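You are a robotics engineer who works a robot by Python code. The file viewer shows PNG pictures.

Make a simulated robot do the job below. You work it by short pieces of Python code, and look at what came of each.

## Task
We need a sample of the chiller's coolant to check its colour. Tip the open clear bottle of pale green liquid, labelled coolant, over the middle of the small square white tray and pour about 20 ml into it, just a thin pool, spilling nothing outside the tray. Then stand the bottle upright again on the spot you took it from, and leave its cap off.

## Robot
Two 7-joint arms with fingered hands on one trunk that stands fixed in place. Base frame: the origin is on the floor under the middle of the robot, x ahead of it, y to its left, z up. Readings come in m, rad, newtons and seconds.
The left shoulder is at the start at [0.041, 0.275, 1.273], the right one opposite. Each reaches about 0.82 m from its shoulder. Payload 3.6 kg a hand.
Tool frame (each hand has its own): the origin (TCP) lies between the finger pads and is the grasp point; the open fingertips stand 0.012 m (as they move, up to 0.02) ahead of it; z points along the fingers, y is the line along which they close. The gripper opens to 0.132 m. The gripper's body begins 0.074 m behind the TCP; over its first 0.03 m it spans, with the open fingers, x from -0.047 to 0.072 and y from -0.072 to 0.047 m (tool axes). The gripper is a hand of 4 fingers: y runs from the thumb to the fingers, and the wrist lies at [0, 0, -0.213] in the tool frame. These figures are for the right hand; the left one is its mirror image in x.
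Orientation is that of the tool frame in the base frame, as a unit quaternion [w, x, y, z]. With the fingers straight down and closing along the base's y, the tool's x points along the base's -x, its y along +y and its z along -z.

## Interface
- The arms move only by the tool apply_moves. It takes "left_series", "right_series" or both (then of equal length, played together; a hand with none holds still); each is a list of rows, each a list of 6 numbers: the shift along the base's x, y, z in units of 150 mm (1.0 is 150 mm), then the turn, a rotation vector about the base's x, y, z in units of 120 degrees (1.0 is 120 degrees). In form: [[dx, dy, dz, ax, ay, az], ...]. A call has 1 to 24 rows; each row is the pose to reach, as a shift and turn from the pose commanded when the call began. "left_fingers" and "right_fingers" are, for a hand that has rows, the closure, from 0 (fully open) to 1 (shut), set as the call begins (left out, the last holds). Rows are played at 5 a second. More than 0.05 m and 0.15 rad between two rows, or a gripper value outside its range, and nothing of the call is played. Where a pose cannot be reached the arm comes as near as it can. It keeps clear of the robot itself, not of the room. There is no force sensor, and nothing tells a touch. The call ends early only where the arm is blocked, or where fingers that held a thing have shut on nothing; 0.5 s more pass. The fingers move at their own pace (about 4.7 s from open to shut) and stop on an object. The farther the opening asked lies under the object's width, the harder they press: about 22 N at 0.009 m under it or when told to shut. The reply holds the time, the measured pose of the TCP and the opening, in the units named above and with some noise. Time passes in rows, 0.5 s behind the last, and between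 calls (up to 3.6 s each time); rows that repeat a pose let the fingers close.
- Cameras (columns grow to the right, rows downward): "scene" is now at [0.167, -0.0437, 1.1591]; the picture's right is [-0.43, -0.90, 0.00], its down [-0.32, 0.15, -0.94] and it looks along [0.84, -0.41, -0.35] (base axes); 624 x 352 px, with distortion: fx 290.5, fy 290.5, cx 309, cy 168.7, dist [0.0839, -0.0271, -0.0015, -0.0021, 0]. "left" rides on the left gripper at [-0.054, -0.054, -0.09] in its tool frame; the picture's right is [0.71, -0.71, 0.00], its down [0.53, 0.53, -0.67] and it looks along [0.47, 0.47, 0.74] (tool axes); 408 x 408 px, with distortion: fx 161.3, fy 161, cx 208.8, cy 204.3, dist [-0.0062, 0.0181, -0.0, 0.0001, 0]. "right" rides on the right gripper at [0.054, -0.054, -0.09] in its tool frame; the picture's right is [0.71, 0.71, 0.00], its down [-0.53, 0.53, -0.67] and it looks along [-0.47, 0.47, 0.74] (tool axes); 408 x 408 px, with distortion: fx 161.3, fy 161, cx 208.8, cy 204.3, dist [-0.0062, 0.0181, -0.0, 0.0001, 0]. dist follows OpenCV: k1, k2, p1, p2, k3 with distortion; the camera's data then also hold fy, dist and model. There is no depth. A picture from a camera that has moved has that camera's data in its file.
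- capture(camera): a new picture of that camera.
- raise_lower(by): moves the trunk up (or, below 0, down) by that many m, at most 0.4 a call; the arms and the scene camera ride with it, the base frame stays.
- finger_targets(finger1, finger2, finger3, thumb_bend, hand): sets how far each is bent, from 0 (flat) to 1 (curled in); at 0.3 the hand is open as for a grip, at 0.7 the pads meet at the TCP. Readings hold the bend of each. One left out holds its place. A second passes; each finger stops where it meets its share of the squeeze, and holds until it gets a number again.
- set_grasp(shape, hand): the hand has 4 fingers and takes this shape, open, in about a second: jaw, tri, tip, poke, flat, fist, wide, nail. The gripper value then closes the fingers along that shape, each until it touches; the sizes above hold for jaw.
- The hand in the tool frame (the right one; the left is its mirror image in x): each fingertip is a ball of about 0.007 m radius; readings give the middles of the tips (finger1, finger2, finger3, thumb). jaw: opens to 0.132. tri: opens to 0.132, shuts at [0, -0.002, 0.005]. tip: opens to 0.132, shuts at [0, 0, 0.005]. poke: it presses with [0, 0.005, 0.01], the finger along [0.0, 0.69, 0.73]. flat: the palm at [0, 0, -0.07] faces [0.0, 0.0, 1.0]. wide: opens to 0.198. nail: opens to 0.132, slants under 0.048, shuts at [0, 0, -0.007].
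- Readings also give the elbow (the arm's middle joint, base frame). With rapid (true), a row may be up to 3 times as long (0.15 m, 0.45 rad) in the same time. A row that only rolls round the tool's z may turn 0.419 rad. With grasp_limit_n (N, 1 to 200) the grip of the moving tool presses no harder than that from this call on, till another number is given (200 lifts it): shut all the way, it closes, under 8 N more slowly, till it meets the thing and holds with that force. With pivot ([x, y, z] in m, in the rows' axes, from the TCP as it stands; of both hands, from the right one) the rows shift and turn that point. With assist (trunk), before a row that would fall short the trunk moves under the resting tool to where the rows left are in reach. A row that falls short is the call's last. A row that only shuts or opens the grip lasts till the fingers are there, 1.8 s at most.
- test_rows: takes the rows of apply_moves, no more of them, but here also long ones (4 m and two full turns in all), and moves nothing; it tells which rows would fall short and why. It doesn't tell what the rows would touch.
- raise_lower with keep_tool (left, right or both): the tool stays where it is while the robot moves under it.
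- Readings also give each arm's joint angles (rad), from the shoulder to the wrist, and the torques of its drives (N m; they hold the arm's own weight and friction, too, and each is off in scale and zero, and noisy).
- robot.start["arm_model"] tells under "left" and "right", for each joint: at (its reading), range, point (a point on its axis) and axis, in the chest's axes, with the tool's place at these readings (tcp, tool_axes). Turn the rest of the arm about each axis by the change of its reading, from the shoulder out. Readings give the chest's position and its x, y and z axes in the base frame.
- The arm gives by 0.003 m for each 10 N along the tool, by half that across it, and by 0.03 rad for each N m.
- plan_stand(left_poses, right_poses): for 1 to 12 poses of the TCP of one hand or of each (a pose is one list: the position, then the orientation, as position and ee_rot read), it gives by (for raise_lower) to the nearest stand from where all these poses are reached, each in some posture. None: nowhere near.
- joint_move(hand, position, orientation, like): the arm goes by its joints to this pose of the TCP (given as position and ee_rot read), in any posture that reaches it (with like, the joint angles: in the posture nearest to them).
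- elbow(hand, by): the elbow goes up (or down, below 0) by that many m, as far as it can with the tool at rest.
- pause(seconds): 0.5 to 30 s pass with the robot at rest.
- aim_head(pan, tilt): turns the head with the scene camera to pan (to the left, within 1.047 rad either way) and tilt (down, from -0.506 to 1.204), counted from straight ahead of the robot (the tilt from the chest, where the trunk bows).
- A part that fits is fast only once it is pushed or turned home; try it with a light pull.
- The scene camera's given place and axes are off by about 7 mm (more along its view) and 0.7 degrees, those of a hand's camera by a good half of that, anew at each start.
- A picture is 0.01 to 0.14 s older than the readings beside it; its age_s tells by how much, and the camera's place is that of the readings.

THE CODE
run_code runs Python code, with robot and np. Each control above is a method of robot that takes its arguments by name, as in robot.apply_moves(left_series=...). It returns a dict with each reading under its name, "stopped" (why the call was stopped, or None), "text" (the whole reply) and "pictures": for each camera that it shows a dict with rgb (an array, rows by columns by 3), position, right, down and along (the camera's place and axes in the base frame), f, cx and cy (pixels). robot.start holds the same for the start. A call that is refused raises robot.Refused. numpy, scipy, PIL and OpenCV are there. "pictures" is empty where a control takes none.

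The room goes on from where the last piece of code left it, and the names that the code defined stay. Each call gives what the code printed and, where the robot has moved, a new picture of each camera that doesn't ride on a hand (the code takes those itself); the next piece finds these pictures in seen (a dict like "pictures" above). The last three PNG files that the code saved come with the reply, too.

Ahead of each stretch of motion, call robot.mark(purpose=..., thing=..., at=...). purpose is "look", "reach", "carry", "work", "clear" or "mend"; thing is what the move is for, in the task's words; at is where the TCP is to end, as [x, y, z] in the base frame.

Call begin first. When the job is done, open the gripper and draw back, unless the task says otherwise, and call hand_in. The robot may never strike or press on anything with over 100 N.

Request:
begin()

```text
The code runs in /workdir/runs/start0.
clock: 0.0
left_position: [0.4186, 0.0066, 1.2107]
left_ee_rot: [-0.001, -0.001, 1.0, 0.0]
left_gripper_width: 0.1317
left_shape: jaw
left_bend: [0.3, 0.3, 0.3, 0.3]
left_fingertips: [[-0.0731, 0.0001, 0.0053], [0.0003, 0.0727, 0.0051], [0.073, 0.0009, 0.0046], [-0.0002, -0.0735, 0.0046]]
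left_joint angles: [1.899, 0.52, -1.269, 1.459, -1.211, 1.669, -0.208]
left_joint torques: [11.17, 4.41, 7.06, -2.69, 0.08, -0.12, -0.01]
left_elbow: [0.3321, 0.2813, 1.3871]
right_position: [0.3817, -0.3292, 1.2061]
right_ee_rot: [-0.001, 0.0, 1.0, -0.001]
right_gripper_width: 0.1319
right_shape: jaw
right_bend: [0.3, 0.3, 0.3, 0.3]
right_fingertips: [[0.0727, -0.0006, 0.0046], [-0.0001, 0.0721, 0.0054], [-0.0718, 0.0, 0.0057], [0.0003, -0.0731, 0.0051]]
right_joint angles: [1.262, 1.335, -0.679, 1.974, 1.868, -1.955, -0.574]
right_joint torques: [9.51, 4.53, 5.02, -0.33, -0.08, 0.06, 0.0]
right_elbow: [0.2126, -0.5339, 1.3085]
trunk travel left (down, up): [-0.523, 0.153]
chest position: [0.003, -0.0007, 1.2471]
chest axes: [[1.0, -0.0002, -0.0077], [0.0002, 1.0, 0.0], [0.0077, 0.0, 1.0]]
head pan, tilt: [-0.449, 0.36]
at 0 s; pictures: scene
```

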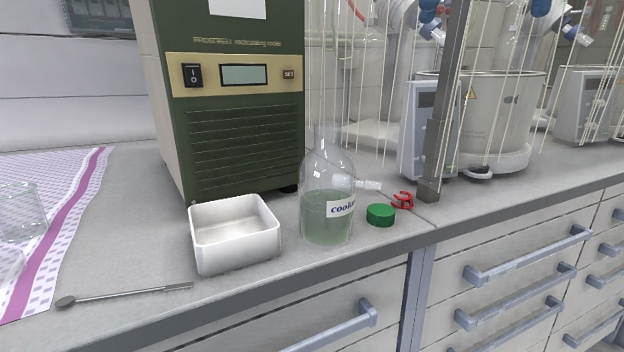

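```python
from PIL import Image
import cv2, json
print({k:v for k,v in robot.start.items() if k not in('pictures','text')})
def cap(c,name=None,scale=2):
    r=robot.capture(camera=c)
    p=r['pictures'][c]
    Image.fromarray(p['rgb']).resize((p['rgb'].shape[1]*scale,p['rgb'].shape[0]*scale),Image.LANCZOS).save(name or c+'.png')
    return p
S0=cap('scene',scale=3);L0=cap('left');R0=cap('right')
for p in (S0,L0,R0): print({k:v for k,v in p.items() if k!='rgb'})
```

```text
{'stopped': None, 'clock': 0.0, 'left_position': [0.4186, 0.0066, 1.2107], 'left_ee_rot': [-0.001, -0.001, 1.0, 0.0], 'left_gripper_width': 0.1317, 'left_shape': 'jaw', 'left_bend': [0.3, 0.3, 0.3, 0.3], 'left_fingertips': [[-0.0731, 0.0001, 0.0053], [0.0003, 0.0727, 0.0051], [0.073, 0.0009, 0.0046], [-0.0002, -0.0735, 0.0046]], 'left_joint angles': [1.899, 0.52, -1.269, 1.459, -1.211, 1.669, -0.208], 'left_joint torques': [11.17, 4.41, 7.06, -2.69, 0.08, -0.12, -0.01], 'left_elbow': [0.3321, 0.2813, 1.3871], 'right_position': [0.3817, -0.3292, 1.2061], 'right_ee_rot': [-0.001, 0.0, 1.0, -0.001], 'right_gripper_width': 0.1319, 'right_shape': 'jaw', 'right_bend': [0.3, 0.3, 0.3, 0.3], 'right_fingertips': [[0.0727, -0.0006, 0.0046], [-0.0001, 0.0721, 0.0054], [-0.0718, 0.0, 0.0057], [0.0003, -0.0731, 0.0051]], 'right_joint angles': [1.262, 1.335, -0.679, 1.974, 1.868, -1.955, -0.574], 'right_joint torques': [9.51, 4.53, 5.02, -0.33, -0.08, 0.06, 0.0], 'right_elbow': [0.2126, -0.5339, 1.3085], 'trunk travel left (down, up)': [-0.523, 0.153], 'chest position': [0.003, -0.0007, 1.2471], 'chest axes': [[1.0, -0.0002, -0.0077], [0.0002, 1.0, 0.0], [0.0077, 0.0, 1.0]], 'head pan, tilt': [-0.449, 0.36], 'arm_model': {'left': {'at': [1.89944, 0.52028, -1.26868, 1.45892, -1.21073, 1.66766, -0.20682], 'range': [[-1.15192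, 2.96706], [-0.40143, 2.56563], [-2.56563, 2.56563], [0.03491, 2.51327], [-2.86234, 2.86234], [-2.00713, 2.00713], [-3.00197, 3.00197]], 'point': [[0.0189, 0.2146, 0.0015], [0.0379, 0.2748, 0.0269], [0.1243, 0.2856, 0.0612], [0.3289, 0.2819, 0.1429], [0.3741, 0.1987, 0.1624], [0.4141, 0.008, 0.1817], [0.4145, 0.008, 0.1267]], 'axis': [[0.0003, -0.9554, -0.2955], [-0.3235, -0.2797, 0.904], [-0.9233, -0.1156, -0.3662], [0.3704, -0.0166, -0.9287], [-0.2038, 0.974, -0.0987], [0.9786, 0.2055, 0.0072], [-0.0075, 0.0004, 1.0]], 'slides': [False, False, False, False, False, False, False], 'tcp': [0.4156, 0.0079, -0.0312], 'tool_axes': [[-1.0, -0.0001, -0.0075], [-0.0001, 1.0, -0.0004], [0.0075, -0.0004, -1.0]]}, 'right': {'at': [1.26117, 1.33518, -0.67858, 1.97327, 1.86768, -1.95512, -0.57456], 'range': [[-1.15192, 2.96706], [-0.40143, 2.56563], [-2.56563, 2.56563], [0.03491, 2.51327], [-2.86234, 2.86234], [-2.00713, 2.00713], [-3.00197, 3.00197]], 'point': [[0.0189, -0.2145, 0.0015], [0.038, -0.2784, 0.0149], [0.0835, -0.3596, 0.0248], [0.2116, -0.5352, 0.0613], [0.2793, -0.4813, 0.1043], [0.3773, -0.3289, 0.1786], [0.3778, -0.3289, 0.1236]], 'axis': [[-0.0003, -0.9553, 0.2956], [-0.304, -0.2815, -0.9101], [0.486, -0.8675, 0.106], [-0.4471, -0.1426, 0.883], [0.5006, 0.7782, 0.3792], [0.8396, -0.5431, 0.0062], [0.0076, 0.0004, -1.0]], 'slides': [False, False, False, False, False, False, False], 'tcp': [0.379, -0.3288, -0.0343], 'tool_axes': [[-1.0, -0.0004, -0.0076], [-0.0004, 1.0, 0.0004], [0.0076, 0.0004, -1.0]]}}}
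{'position': array([ 0.167 , -0.0437,  1.1591]), 'right': array([-4.334e-01, -9.012e-01,  3.000e-04]), 'down': array([-0.3183,  0.1527, -0.9356]), 'along': array([ 0.8431, -0.4056, -0.3531]), 'f': 290.5, 'cx': 309.0, 'cy': 168.7, 'fy': 290.5, 'dist': array([ 0.0839, -0.0271, -0.0015, -0.0021,  0.    ]), 'model': 'radial', 'age_s': 0.037}
{'position': array([ 0.4735, -0.0476,  1.2999]), 'right': array([-7.069e-01, -7.073e-01,  5.000e-04]), 'down': array([-0.5259,  0.5261,  0.6683]), 'along': array([-0.473 ,  0.472 , -0.7438]), 'f': 161.3, 'cx': 208.8, 'cy': 204.3, 'fy': 161.0, 'dist': array([-0.0062,  0.0181, -0.    ,  0.0001,  0.    ]), 'model': 'radial', 'age_s': 0.027}
{'position': array([ 0.3282, -0.3831,  1.2981]), 'right': array([-0.7068,  0.7074,  0.0025]), 'down': array([0.5277, 0.5249, 0.6679]), 'along': array([ 0.4712,  0.4734, -0.7442]), 'f': 161.3, 'cx': 208.8, 'cy': 204.3, 'fy': 161.0, 'dist': array([-0.0062,  0.0181, -0.    ,  0.0001,  0.    ]), 'model': 'radial', 'age_s': 0.052}
at 0 s; pictures: scene.png, left.png, right.png
```

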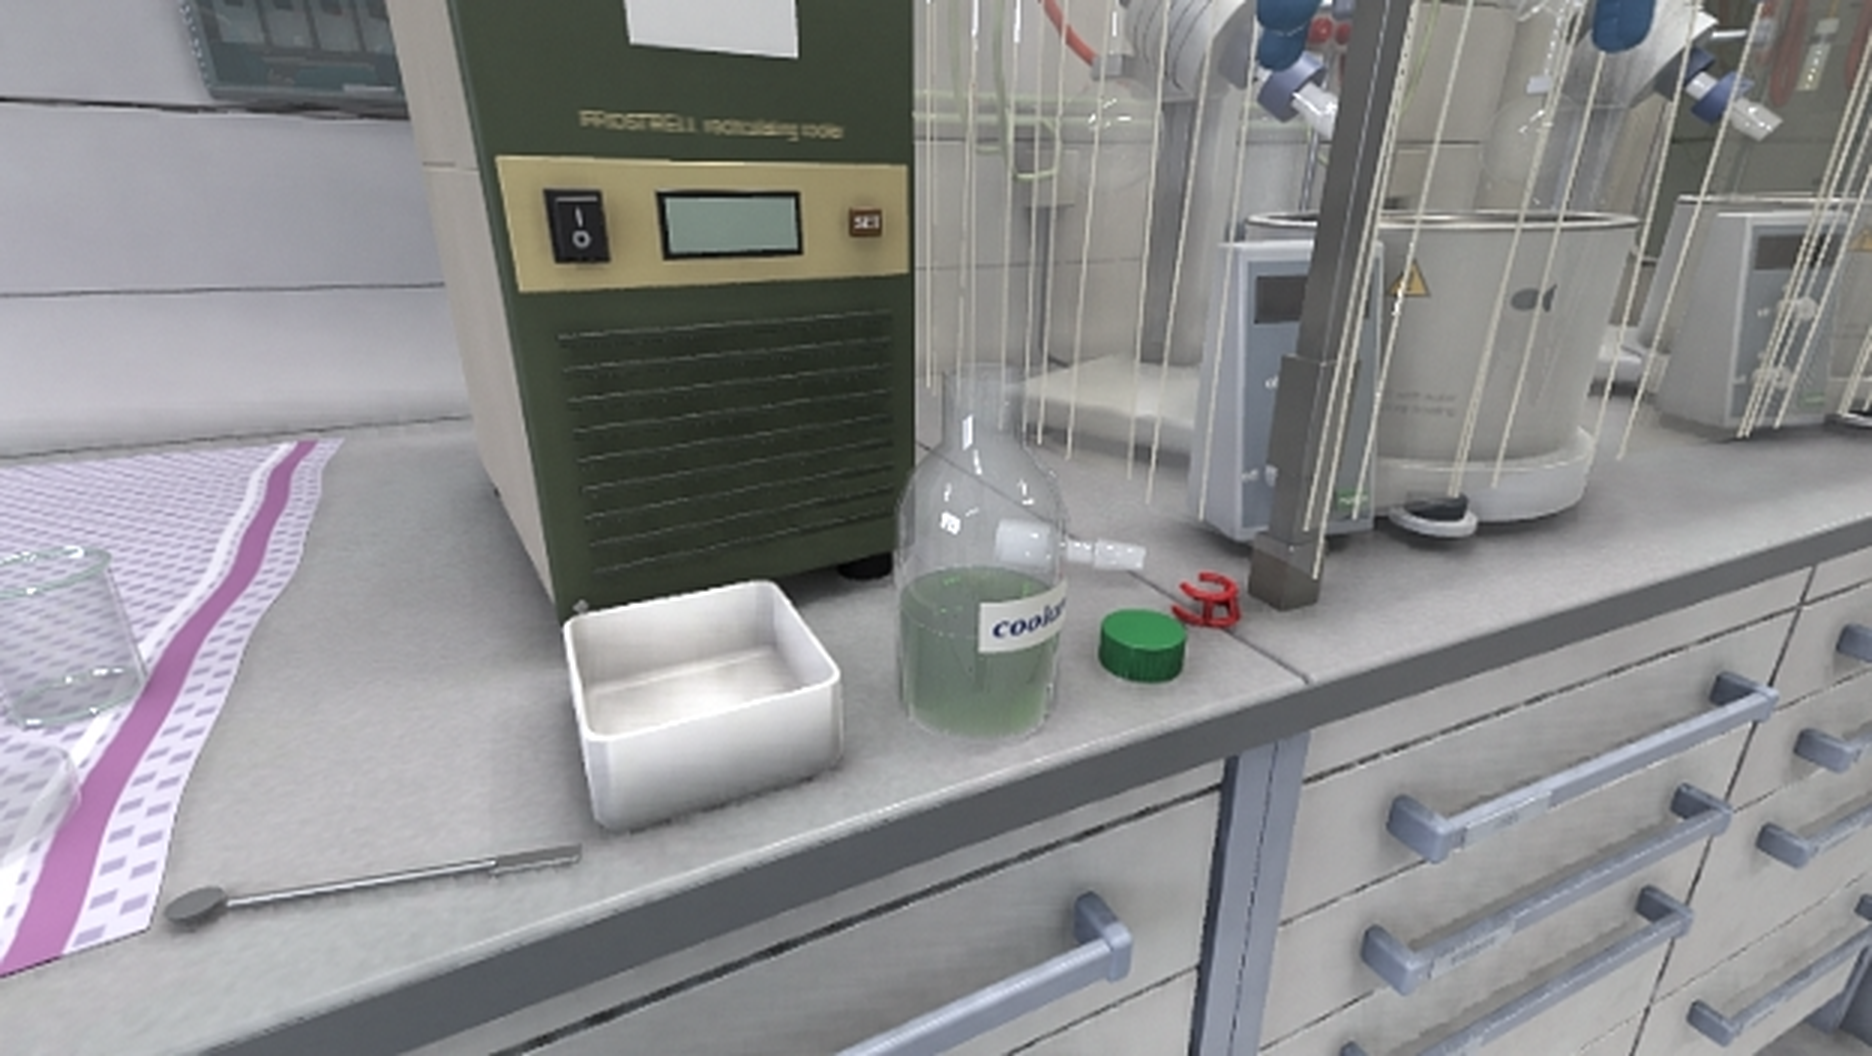

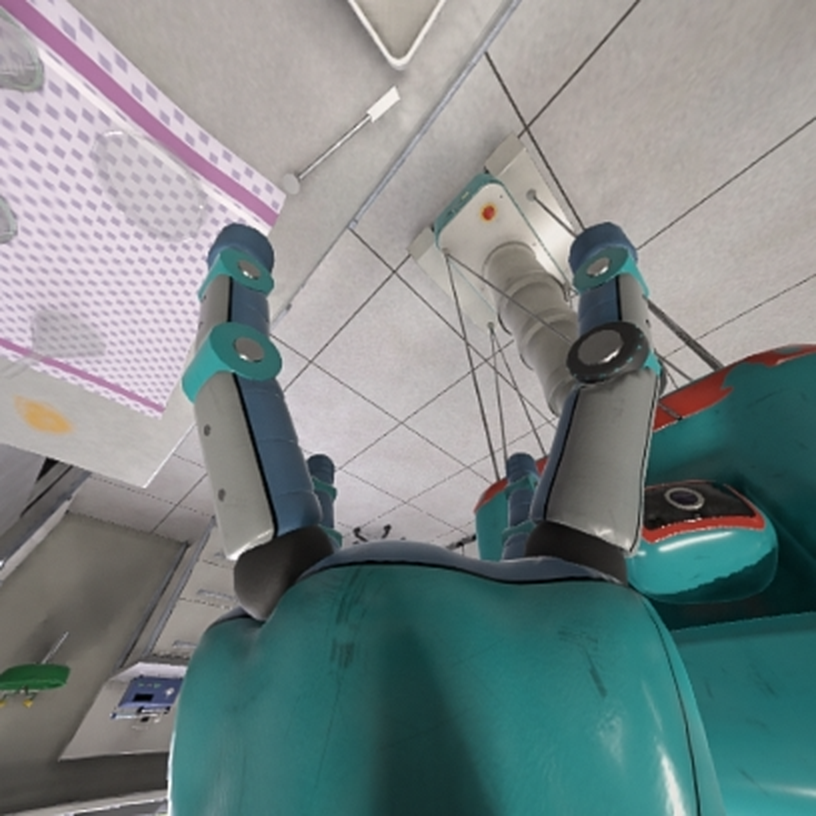

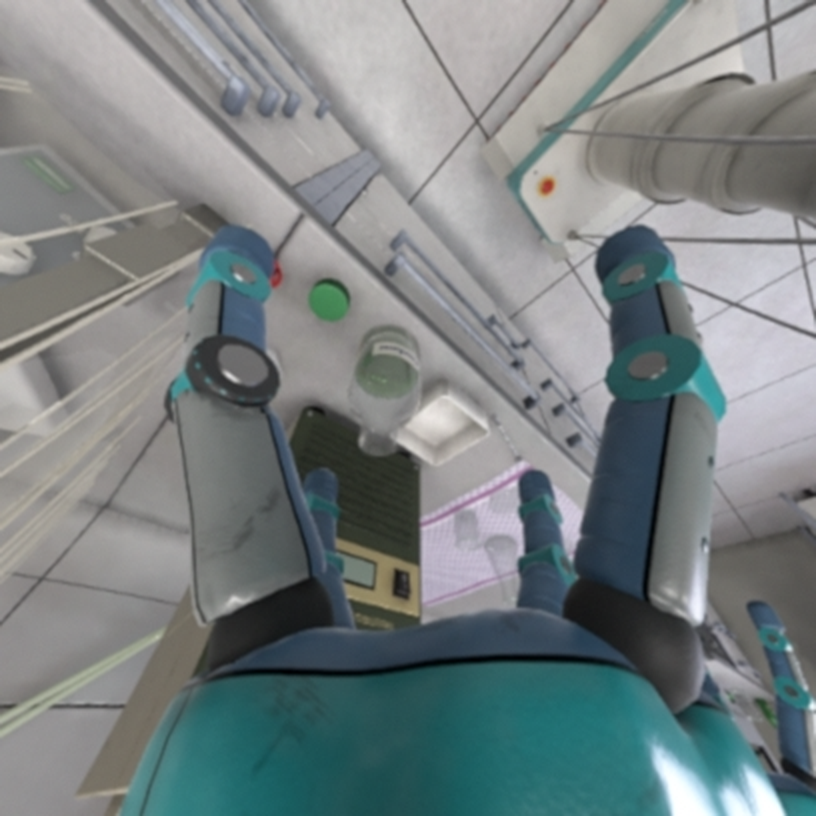

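```python
from scipy.spatial.transform import Rotation as Rot
from PIL import ImageDraw
def ray(p,u,v):
    K=np.array([[p['f'],0,p['cx']],[0,p['fy'],p['cy']],[0,0,1]])
    x,y=cv2.undistortPoints(np.array([[[u,v]]],float),K,np.array(p['dist']))[0,0]
    d=x*p['right']+y*p['down']+p['along']
    return np.array(p['position']),d/np.linalg.norm(d)
def proj(p,X):
    X=np.atleast_2d(X)-p['position']
    Xc=np.stack([X@p['right'],X@p['down'],X@p['along']],1)
    K=np.array([[p['f'],0,p['cx']],[0,p['fy'],p['cy']],[0,0,1]])
    return cv2.projectPoints(Xc,np.zeros(3),np.zeros(3),K,np.array(p['dist']))[0][:,0]
def tri(*rs):
    A=np.zeros((3,3));b=np.zeros(3)
    for o,d in rs:
        M=np.eye(3)-np.outer(d,d);A+=M;b+=M@o
    X=np.linalg.solve(A,b)
    return X,[float(np.linalg.norm(np.cross(X-o,d))) for o,d in rs]
def onz(p,u,v,z):
    o,d=ray(p,u,v);return o+d*(z-o[2])/d[2]
def zoom(p,box,s,name,pts=None,grid=10):
    x0,y0,x1,y1=box
    im=Image.fromarray(p['rgb'][y0:y1,x0:x1]).resize(((x1-x0)*s,(y1-y0)*s),Image.BICUBIC)
    d=ImageDraw.Draw(im)
    if grid:
        for x in range((x0//grid+1)*grid,x1,grid):
            X=(x-x0+.5)*s; d.line([X,0,X,8],fill='red'); d.text((X+2,8),str(x),fill='red')
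        for y in range((y0//grid+1)*grid,y1,grid):
            Y=(y-y0+.5)*s; d.line([0,Y,8,Y],fill='red'); d.text((10,Y-4),str(y),fill='red')
    if pts is not None:
        for u,v in pts:
            X=(u-x0+.5)*s;Y=(v-y0+.5)*s
            d.ellipse([X-1.2,Y-1.2,X+1.2,Y+1.2],fill='red')
    im.save(name)
zoom(S0,(170,105,430,290),6,'a.png')
zoom(R0,(140,120,270,250),9,'b.png')
zoom(L0,(130,0,280,110),8,'c.png')
```

```text
at 0 s; pictures: a.png, b.png, c.png
```

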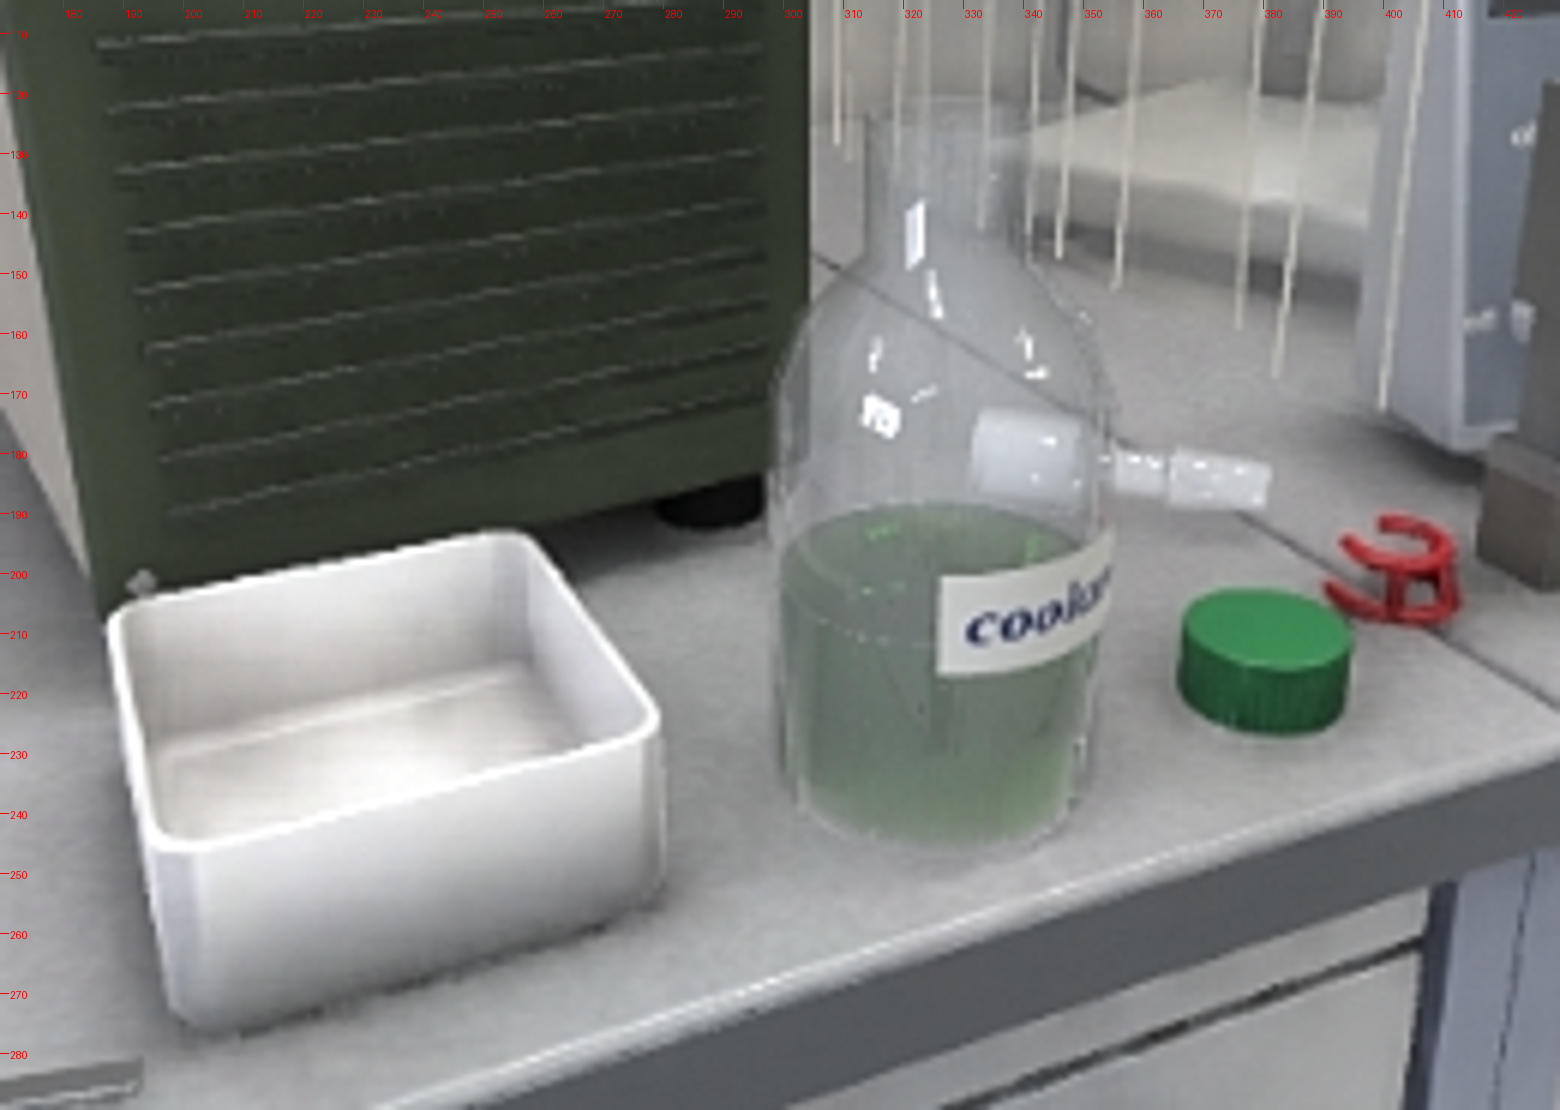

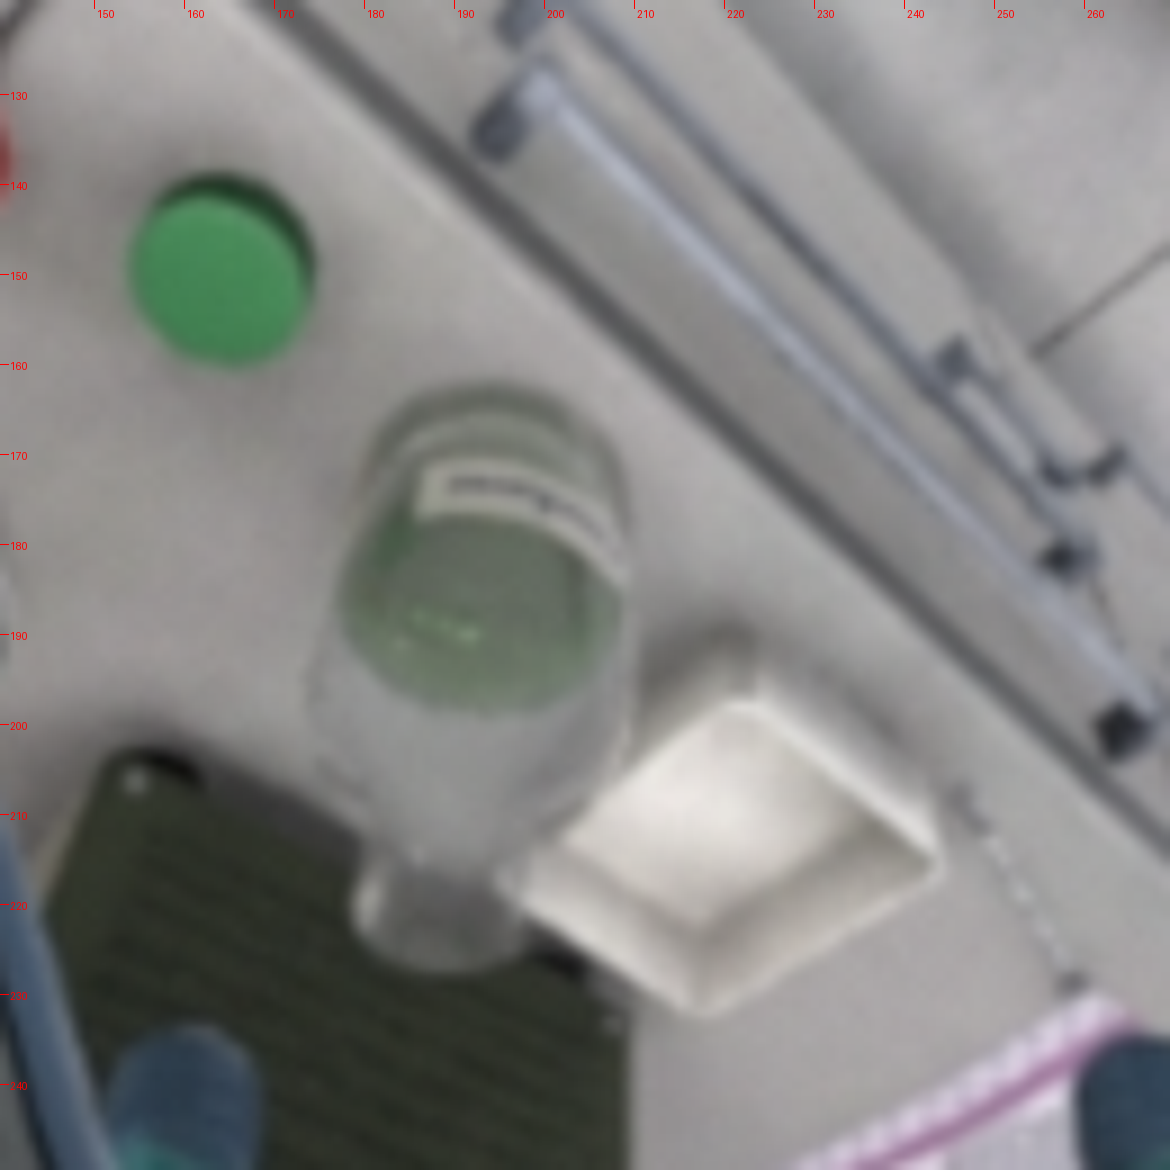

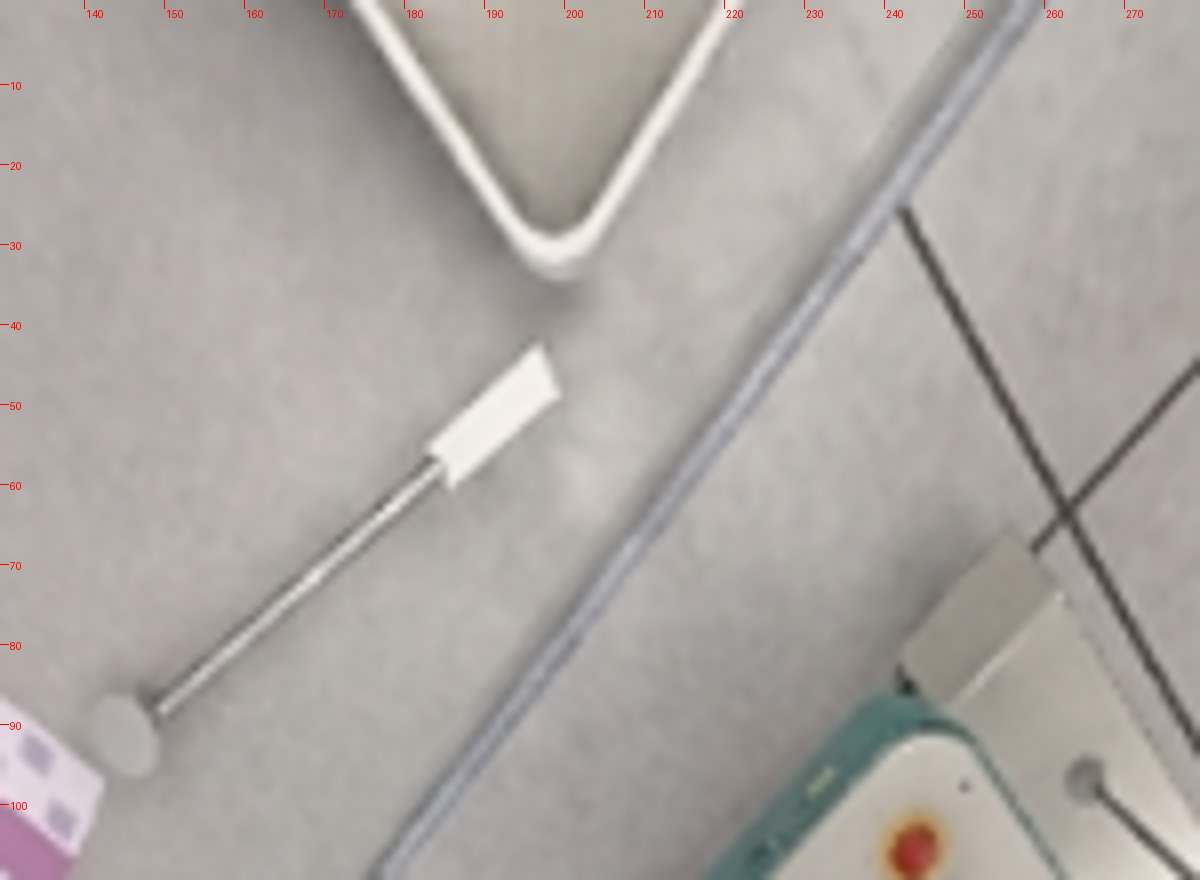

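```python
np.set_printoptions(precision=4,suppress=True)
def zs(X,Y): return (170+X/6-.5,105+Y/6-.5)
def zr(X,Y): return (140+X/9-.5,120+Y/9-.5)
def zl(X,Y): return (130+X/8-.5,0+Y/8-.5)
def T(name,s=None,r=None,l=None):
    rs=[]
    if s: rs.append(ray(S0,*s))
    if r: rs.append(ray(R0,*r))
    if l: rs.append(ray(L0,*l))
    X,e=tri(*rs);print(name,X,np.array(e));return X
T('cap top',zs(1266,627),zr(219,280))
T('tray near-left',zs(172,846),zr(938,868),zl(554,252))
T('tray near-left SL',zs(172,846),None,zl(554,252))
T('tray near-left RL',None,zr(938,868),zl(554,252))
T('tray near-right',zs(655,722),zr(742,706))
T('tray far-left',zs(116,615),zr(702,1014))
T('spoon',(196/3-.5,906/3-.5),zr(1073,982),zl(123,735))
T('spoon RL',None,zr(1073,982),zl(123,735))
T('spat end',(580/3-.5,852/3-.5),None,zl(550,368))
T('mouth',zs(950,114),zr(442,915))
T('liq',zs(942,575),zr(480,600))
T('screw',zs(142,582),zr(612,1022))
T('label top-left',zs(941,577),zr(625,585))
T('switch',(578/3-.5,226/3-.5),(401/2-.5,583/2-.5))
T('foot',zs(712,510),zr(155,765))
```

```text
cap top [ 0.5176 -0.3456  0.9187] [0.0038 0.0038]
tray near-left [ 0.504  -0.0543  0.947 ] [0.0049 0.0054 0.0035]
tray near-left SL [ 0.5051 -0.056   0.9405] [0.002 0.002]
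tray near-left RL [ 0.5033 -0.0574  0.9571] [0.0004 0.0004]
tray near-right [ 0.5028 -0.1551  0.9473] [0.0047 0.0047]
tray far-left [ 0.6181 -0.0502  0.9447] [0.0048 0.0048]
spoon [0.5292 0.084  0.902 ] [0.0048 0.0057 0.0055]
spoon RL [0.527  0.0745 0.9166] [0.0017 0.0017]
spat end [ 0.4986 -0.0441  0.8925] [0.0023 0.0023]
mouth [ 0.5255 -0.2427  1.0765] [0.0042 0.0042]
liq [ 0.5252 -0.2426  0.9552] [0.0046 0.0046]
screw [ 0.658  -0.0593  0.9329] [0.0037 0.0037]
label top-left [ 0.4863 -0.2234  0.974 ] [0.0011 0.0011]
switch [ 0.6574 -0.0865  1.1361] [0.0027 0.0027]
foot [ 0.7056 -0.2513  0.8949] [0.0017 0.0017]
at 0 s; pictures: none, as the robot has not moved
```

```python
def Rq(q): return Rot.from_quat([q[1],q[2],q[3],q[0]])
def toolcam(p,pos,q):
    R=Rq(q).as_matrix()
    o=dict(p);o['position']=R.T@(p['position']-np.array(pos))
    for k in('right','down','along'):o[k]=R.T@p[k]
    return o
LT=toolcam(L0,robot.start['left_position'],robot.start['left_ee_rot'])
RT=toolcam(R0,robot.start['right_position'],robot.start['right_ee_rot'])
print(LT['position'],RT['position'])
for nm,(u,v) in dict(dist=(250,268),mid=(248,349),base=(285,570),tip=(240,245)).items():
    o,d=ray(LT,u/2-.25,v/2-.25)
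    for y in(0,-.008,-.011):
        print(nm,y,o+d*(y-o[1])/d[1])
zoom(L0,(70,100,200,330),5,'a.png',pts=proj(LT,np.array(robot.start['left_fingertips'])))
zoom(L0,(220,100,350,330),5,'b.png',pts=proj(LT,np.array(robot.start['left_fingertips'])))
zoom(R0,(60,100,408,380),4,'c.png',pts=proj(RT,np.array(robot.start['right_fingertips'])))
print(robot.start['text'])
```

```text
[-0.0546 -0.0543 -0.0893] [ 0.0537 -0.0541 -0.0918]
dist 0 [-0.0661  0.      0.003 ]
dist -0.008 [-0.0644 -0.008  -0.0106]
dist -0.011 [-0.0637 -0.011  -0.0157]
mid 0 [-0.0547  0.     -0.0261]
mid -0.008 [-0.0547 -0.008  -0.0354]
mid -0.011 [-0.0547 -0.011  -0.0389]
base 0 [-0.0313 -0.     -0.0676]
base -0.008 [-0.0347 -0.008  -0.0708]
base -0.011 [-0.036 -0.011 -0.072]
tip 0 [-0.0717 -0.      0.0098]
tip -0.008 [-0.0692 -0.008  -0.0048]
tip -0.011 [-0.0683 -0.011  -0.0103]
clock: 0.0
left_position: [0.4186, 0.0066, 1.2107]
left_ee_rot: [-0.001, -0.001, 1.0, 0.0]
left_gripper_width: 0.1317
left_shape: jaw
left_bend: [0.3, 0.3, 0.3, 0.3]
left_fingertips: [[-0.0731, 0.0001, 0.0053], [0.0003, 0.0727, 0.0051], [0.073, 0.0009, 0.0046], [-0.0002, -0.0735, 0.0046]]
left_joint angles: [1.899, 0.52, -1.269, 1.459, -1.211, 1.669, -0.208]
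left_joint torques: [11.17, 4.41, 7.06, -2.69, 0.08, -0.12, -0.01]
left_elbow: [0.3321, 0.2813, 1.3871]
right_position: [0.3817, -0.3292, 1.2061]
right_ee_rot: [-0.001, 0.0, 1.0, -0.001]
right_gripper_width: 0.1319
right_shape: jaw
right_bend: [0.3, 0.3, 0.3, 0.3]
right_fingertips: [[0.0727, -0.0006, 0.0046], [-0.0001, 0.0721, 0.0054], [-0.0718, 0.0, 0.0057], [0.0003, -0.0731, 0.0051]]
right_joint angles: [1.262, 1.335, -0.679, 1.974, 1.868, -1.955, -0.574]
right_joint torques: [9.51, 4.53, 5.02, -0.33, -0.08, 0.06, 0.0]
right_elbow: [0.2126, -0.5339, 1.3085]
trunk travel left (down, up): [-0.523, 0.153]
chest position: [0.003, -0.0007, 1.2471]
chest axes: [[1.0, -0.0002, -0.0077], [0.0002, 1.0, 0.0], [0.0077, 0.0, 1.0]]
head pan, tilt: [-0.449, 0.36]
at 0 s; pictures: a.png, b.png, c.png
```

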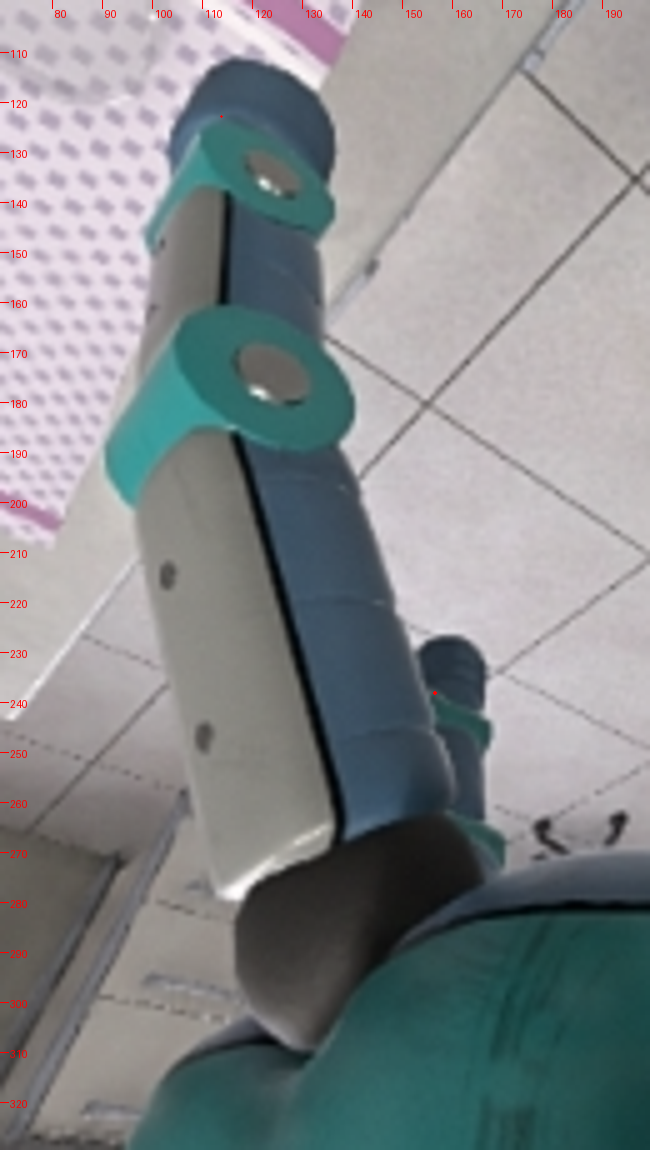

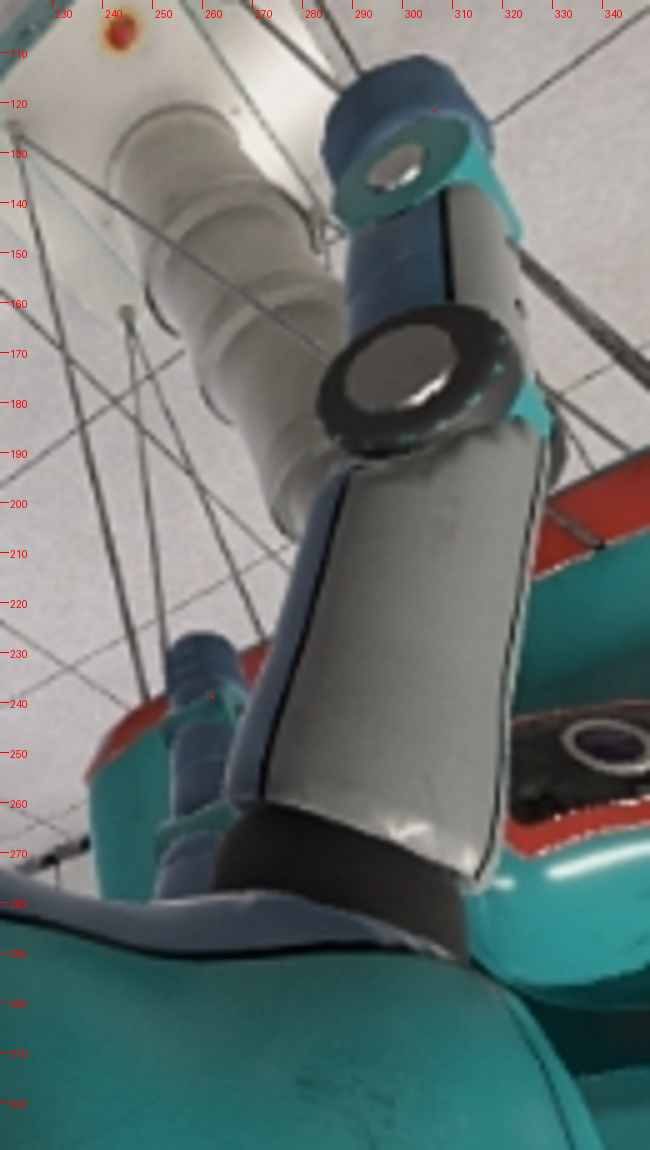

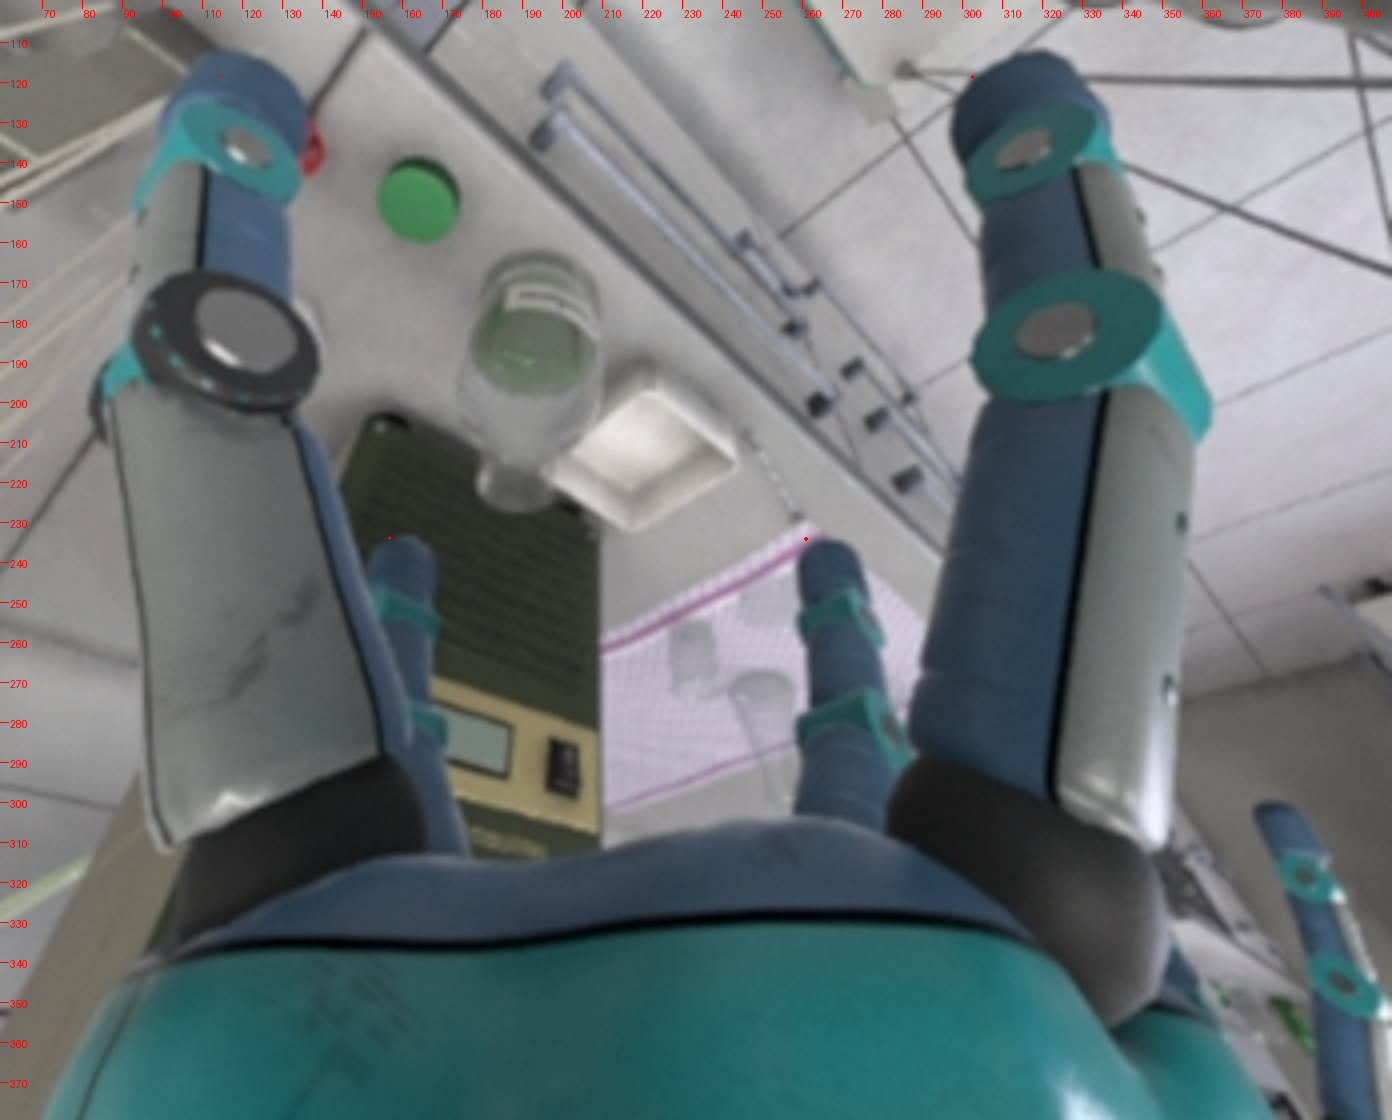

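```python
def avg(c,n=12):
    ps=[robot.capture(camera=c) for _ in range(n)]
    P=[r['pictures'][c] for r in ps]
    o=dict(P[-1]);o['f32']=np.mean([p['rgb'].astype(np.float32) for p in P],0);o['rgb']=np.clip(o['f32']+.5,0,255).astype(np.uint8)
    for k in('position','right','down','along'):o[k]=np.mean([p[k] for p in P],0)
    o['reads']=ps[-1]
    return o
S0=avg('scene',20);R0=avg('right',12);L0=avg('left',8)
print(S0['reads']['text'])
def enh(p,box,s,name,pts=None,lo=None,hi=None,sharp=1.0):
    q=dict(p);f=p.get('f32',p['rgb'].astype(np.float32))
    f=f+sharp*(f-cv2.GaussianBlur(f,(0,0),2))
    x0,y0,x1,y1=box
    lo=np.percentile(f[y0:y1,x0:x1],1) if lo is None else lo;hi=np.percentile(f[y0:y1,x0:x1],99) if hi is None else hi
    q['rgb']=np.clip((f-lo)/(hi-lo)*255,0,255).astype(np.uint8)
    zoom(q,box,s,name,pts)
enh(S0,(285,112,370,256),10,'a.png',lo=70,hi=200)
enh(R0,(160,150,225,240),14,'b.png')
zoom(S0,(0,0,624,352),3,'c.png',grid=20)
```

```text
taken
at 0 s; pictures: a.png, b.png, c.png
```

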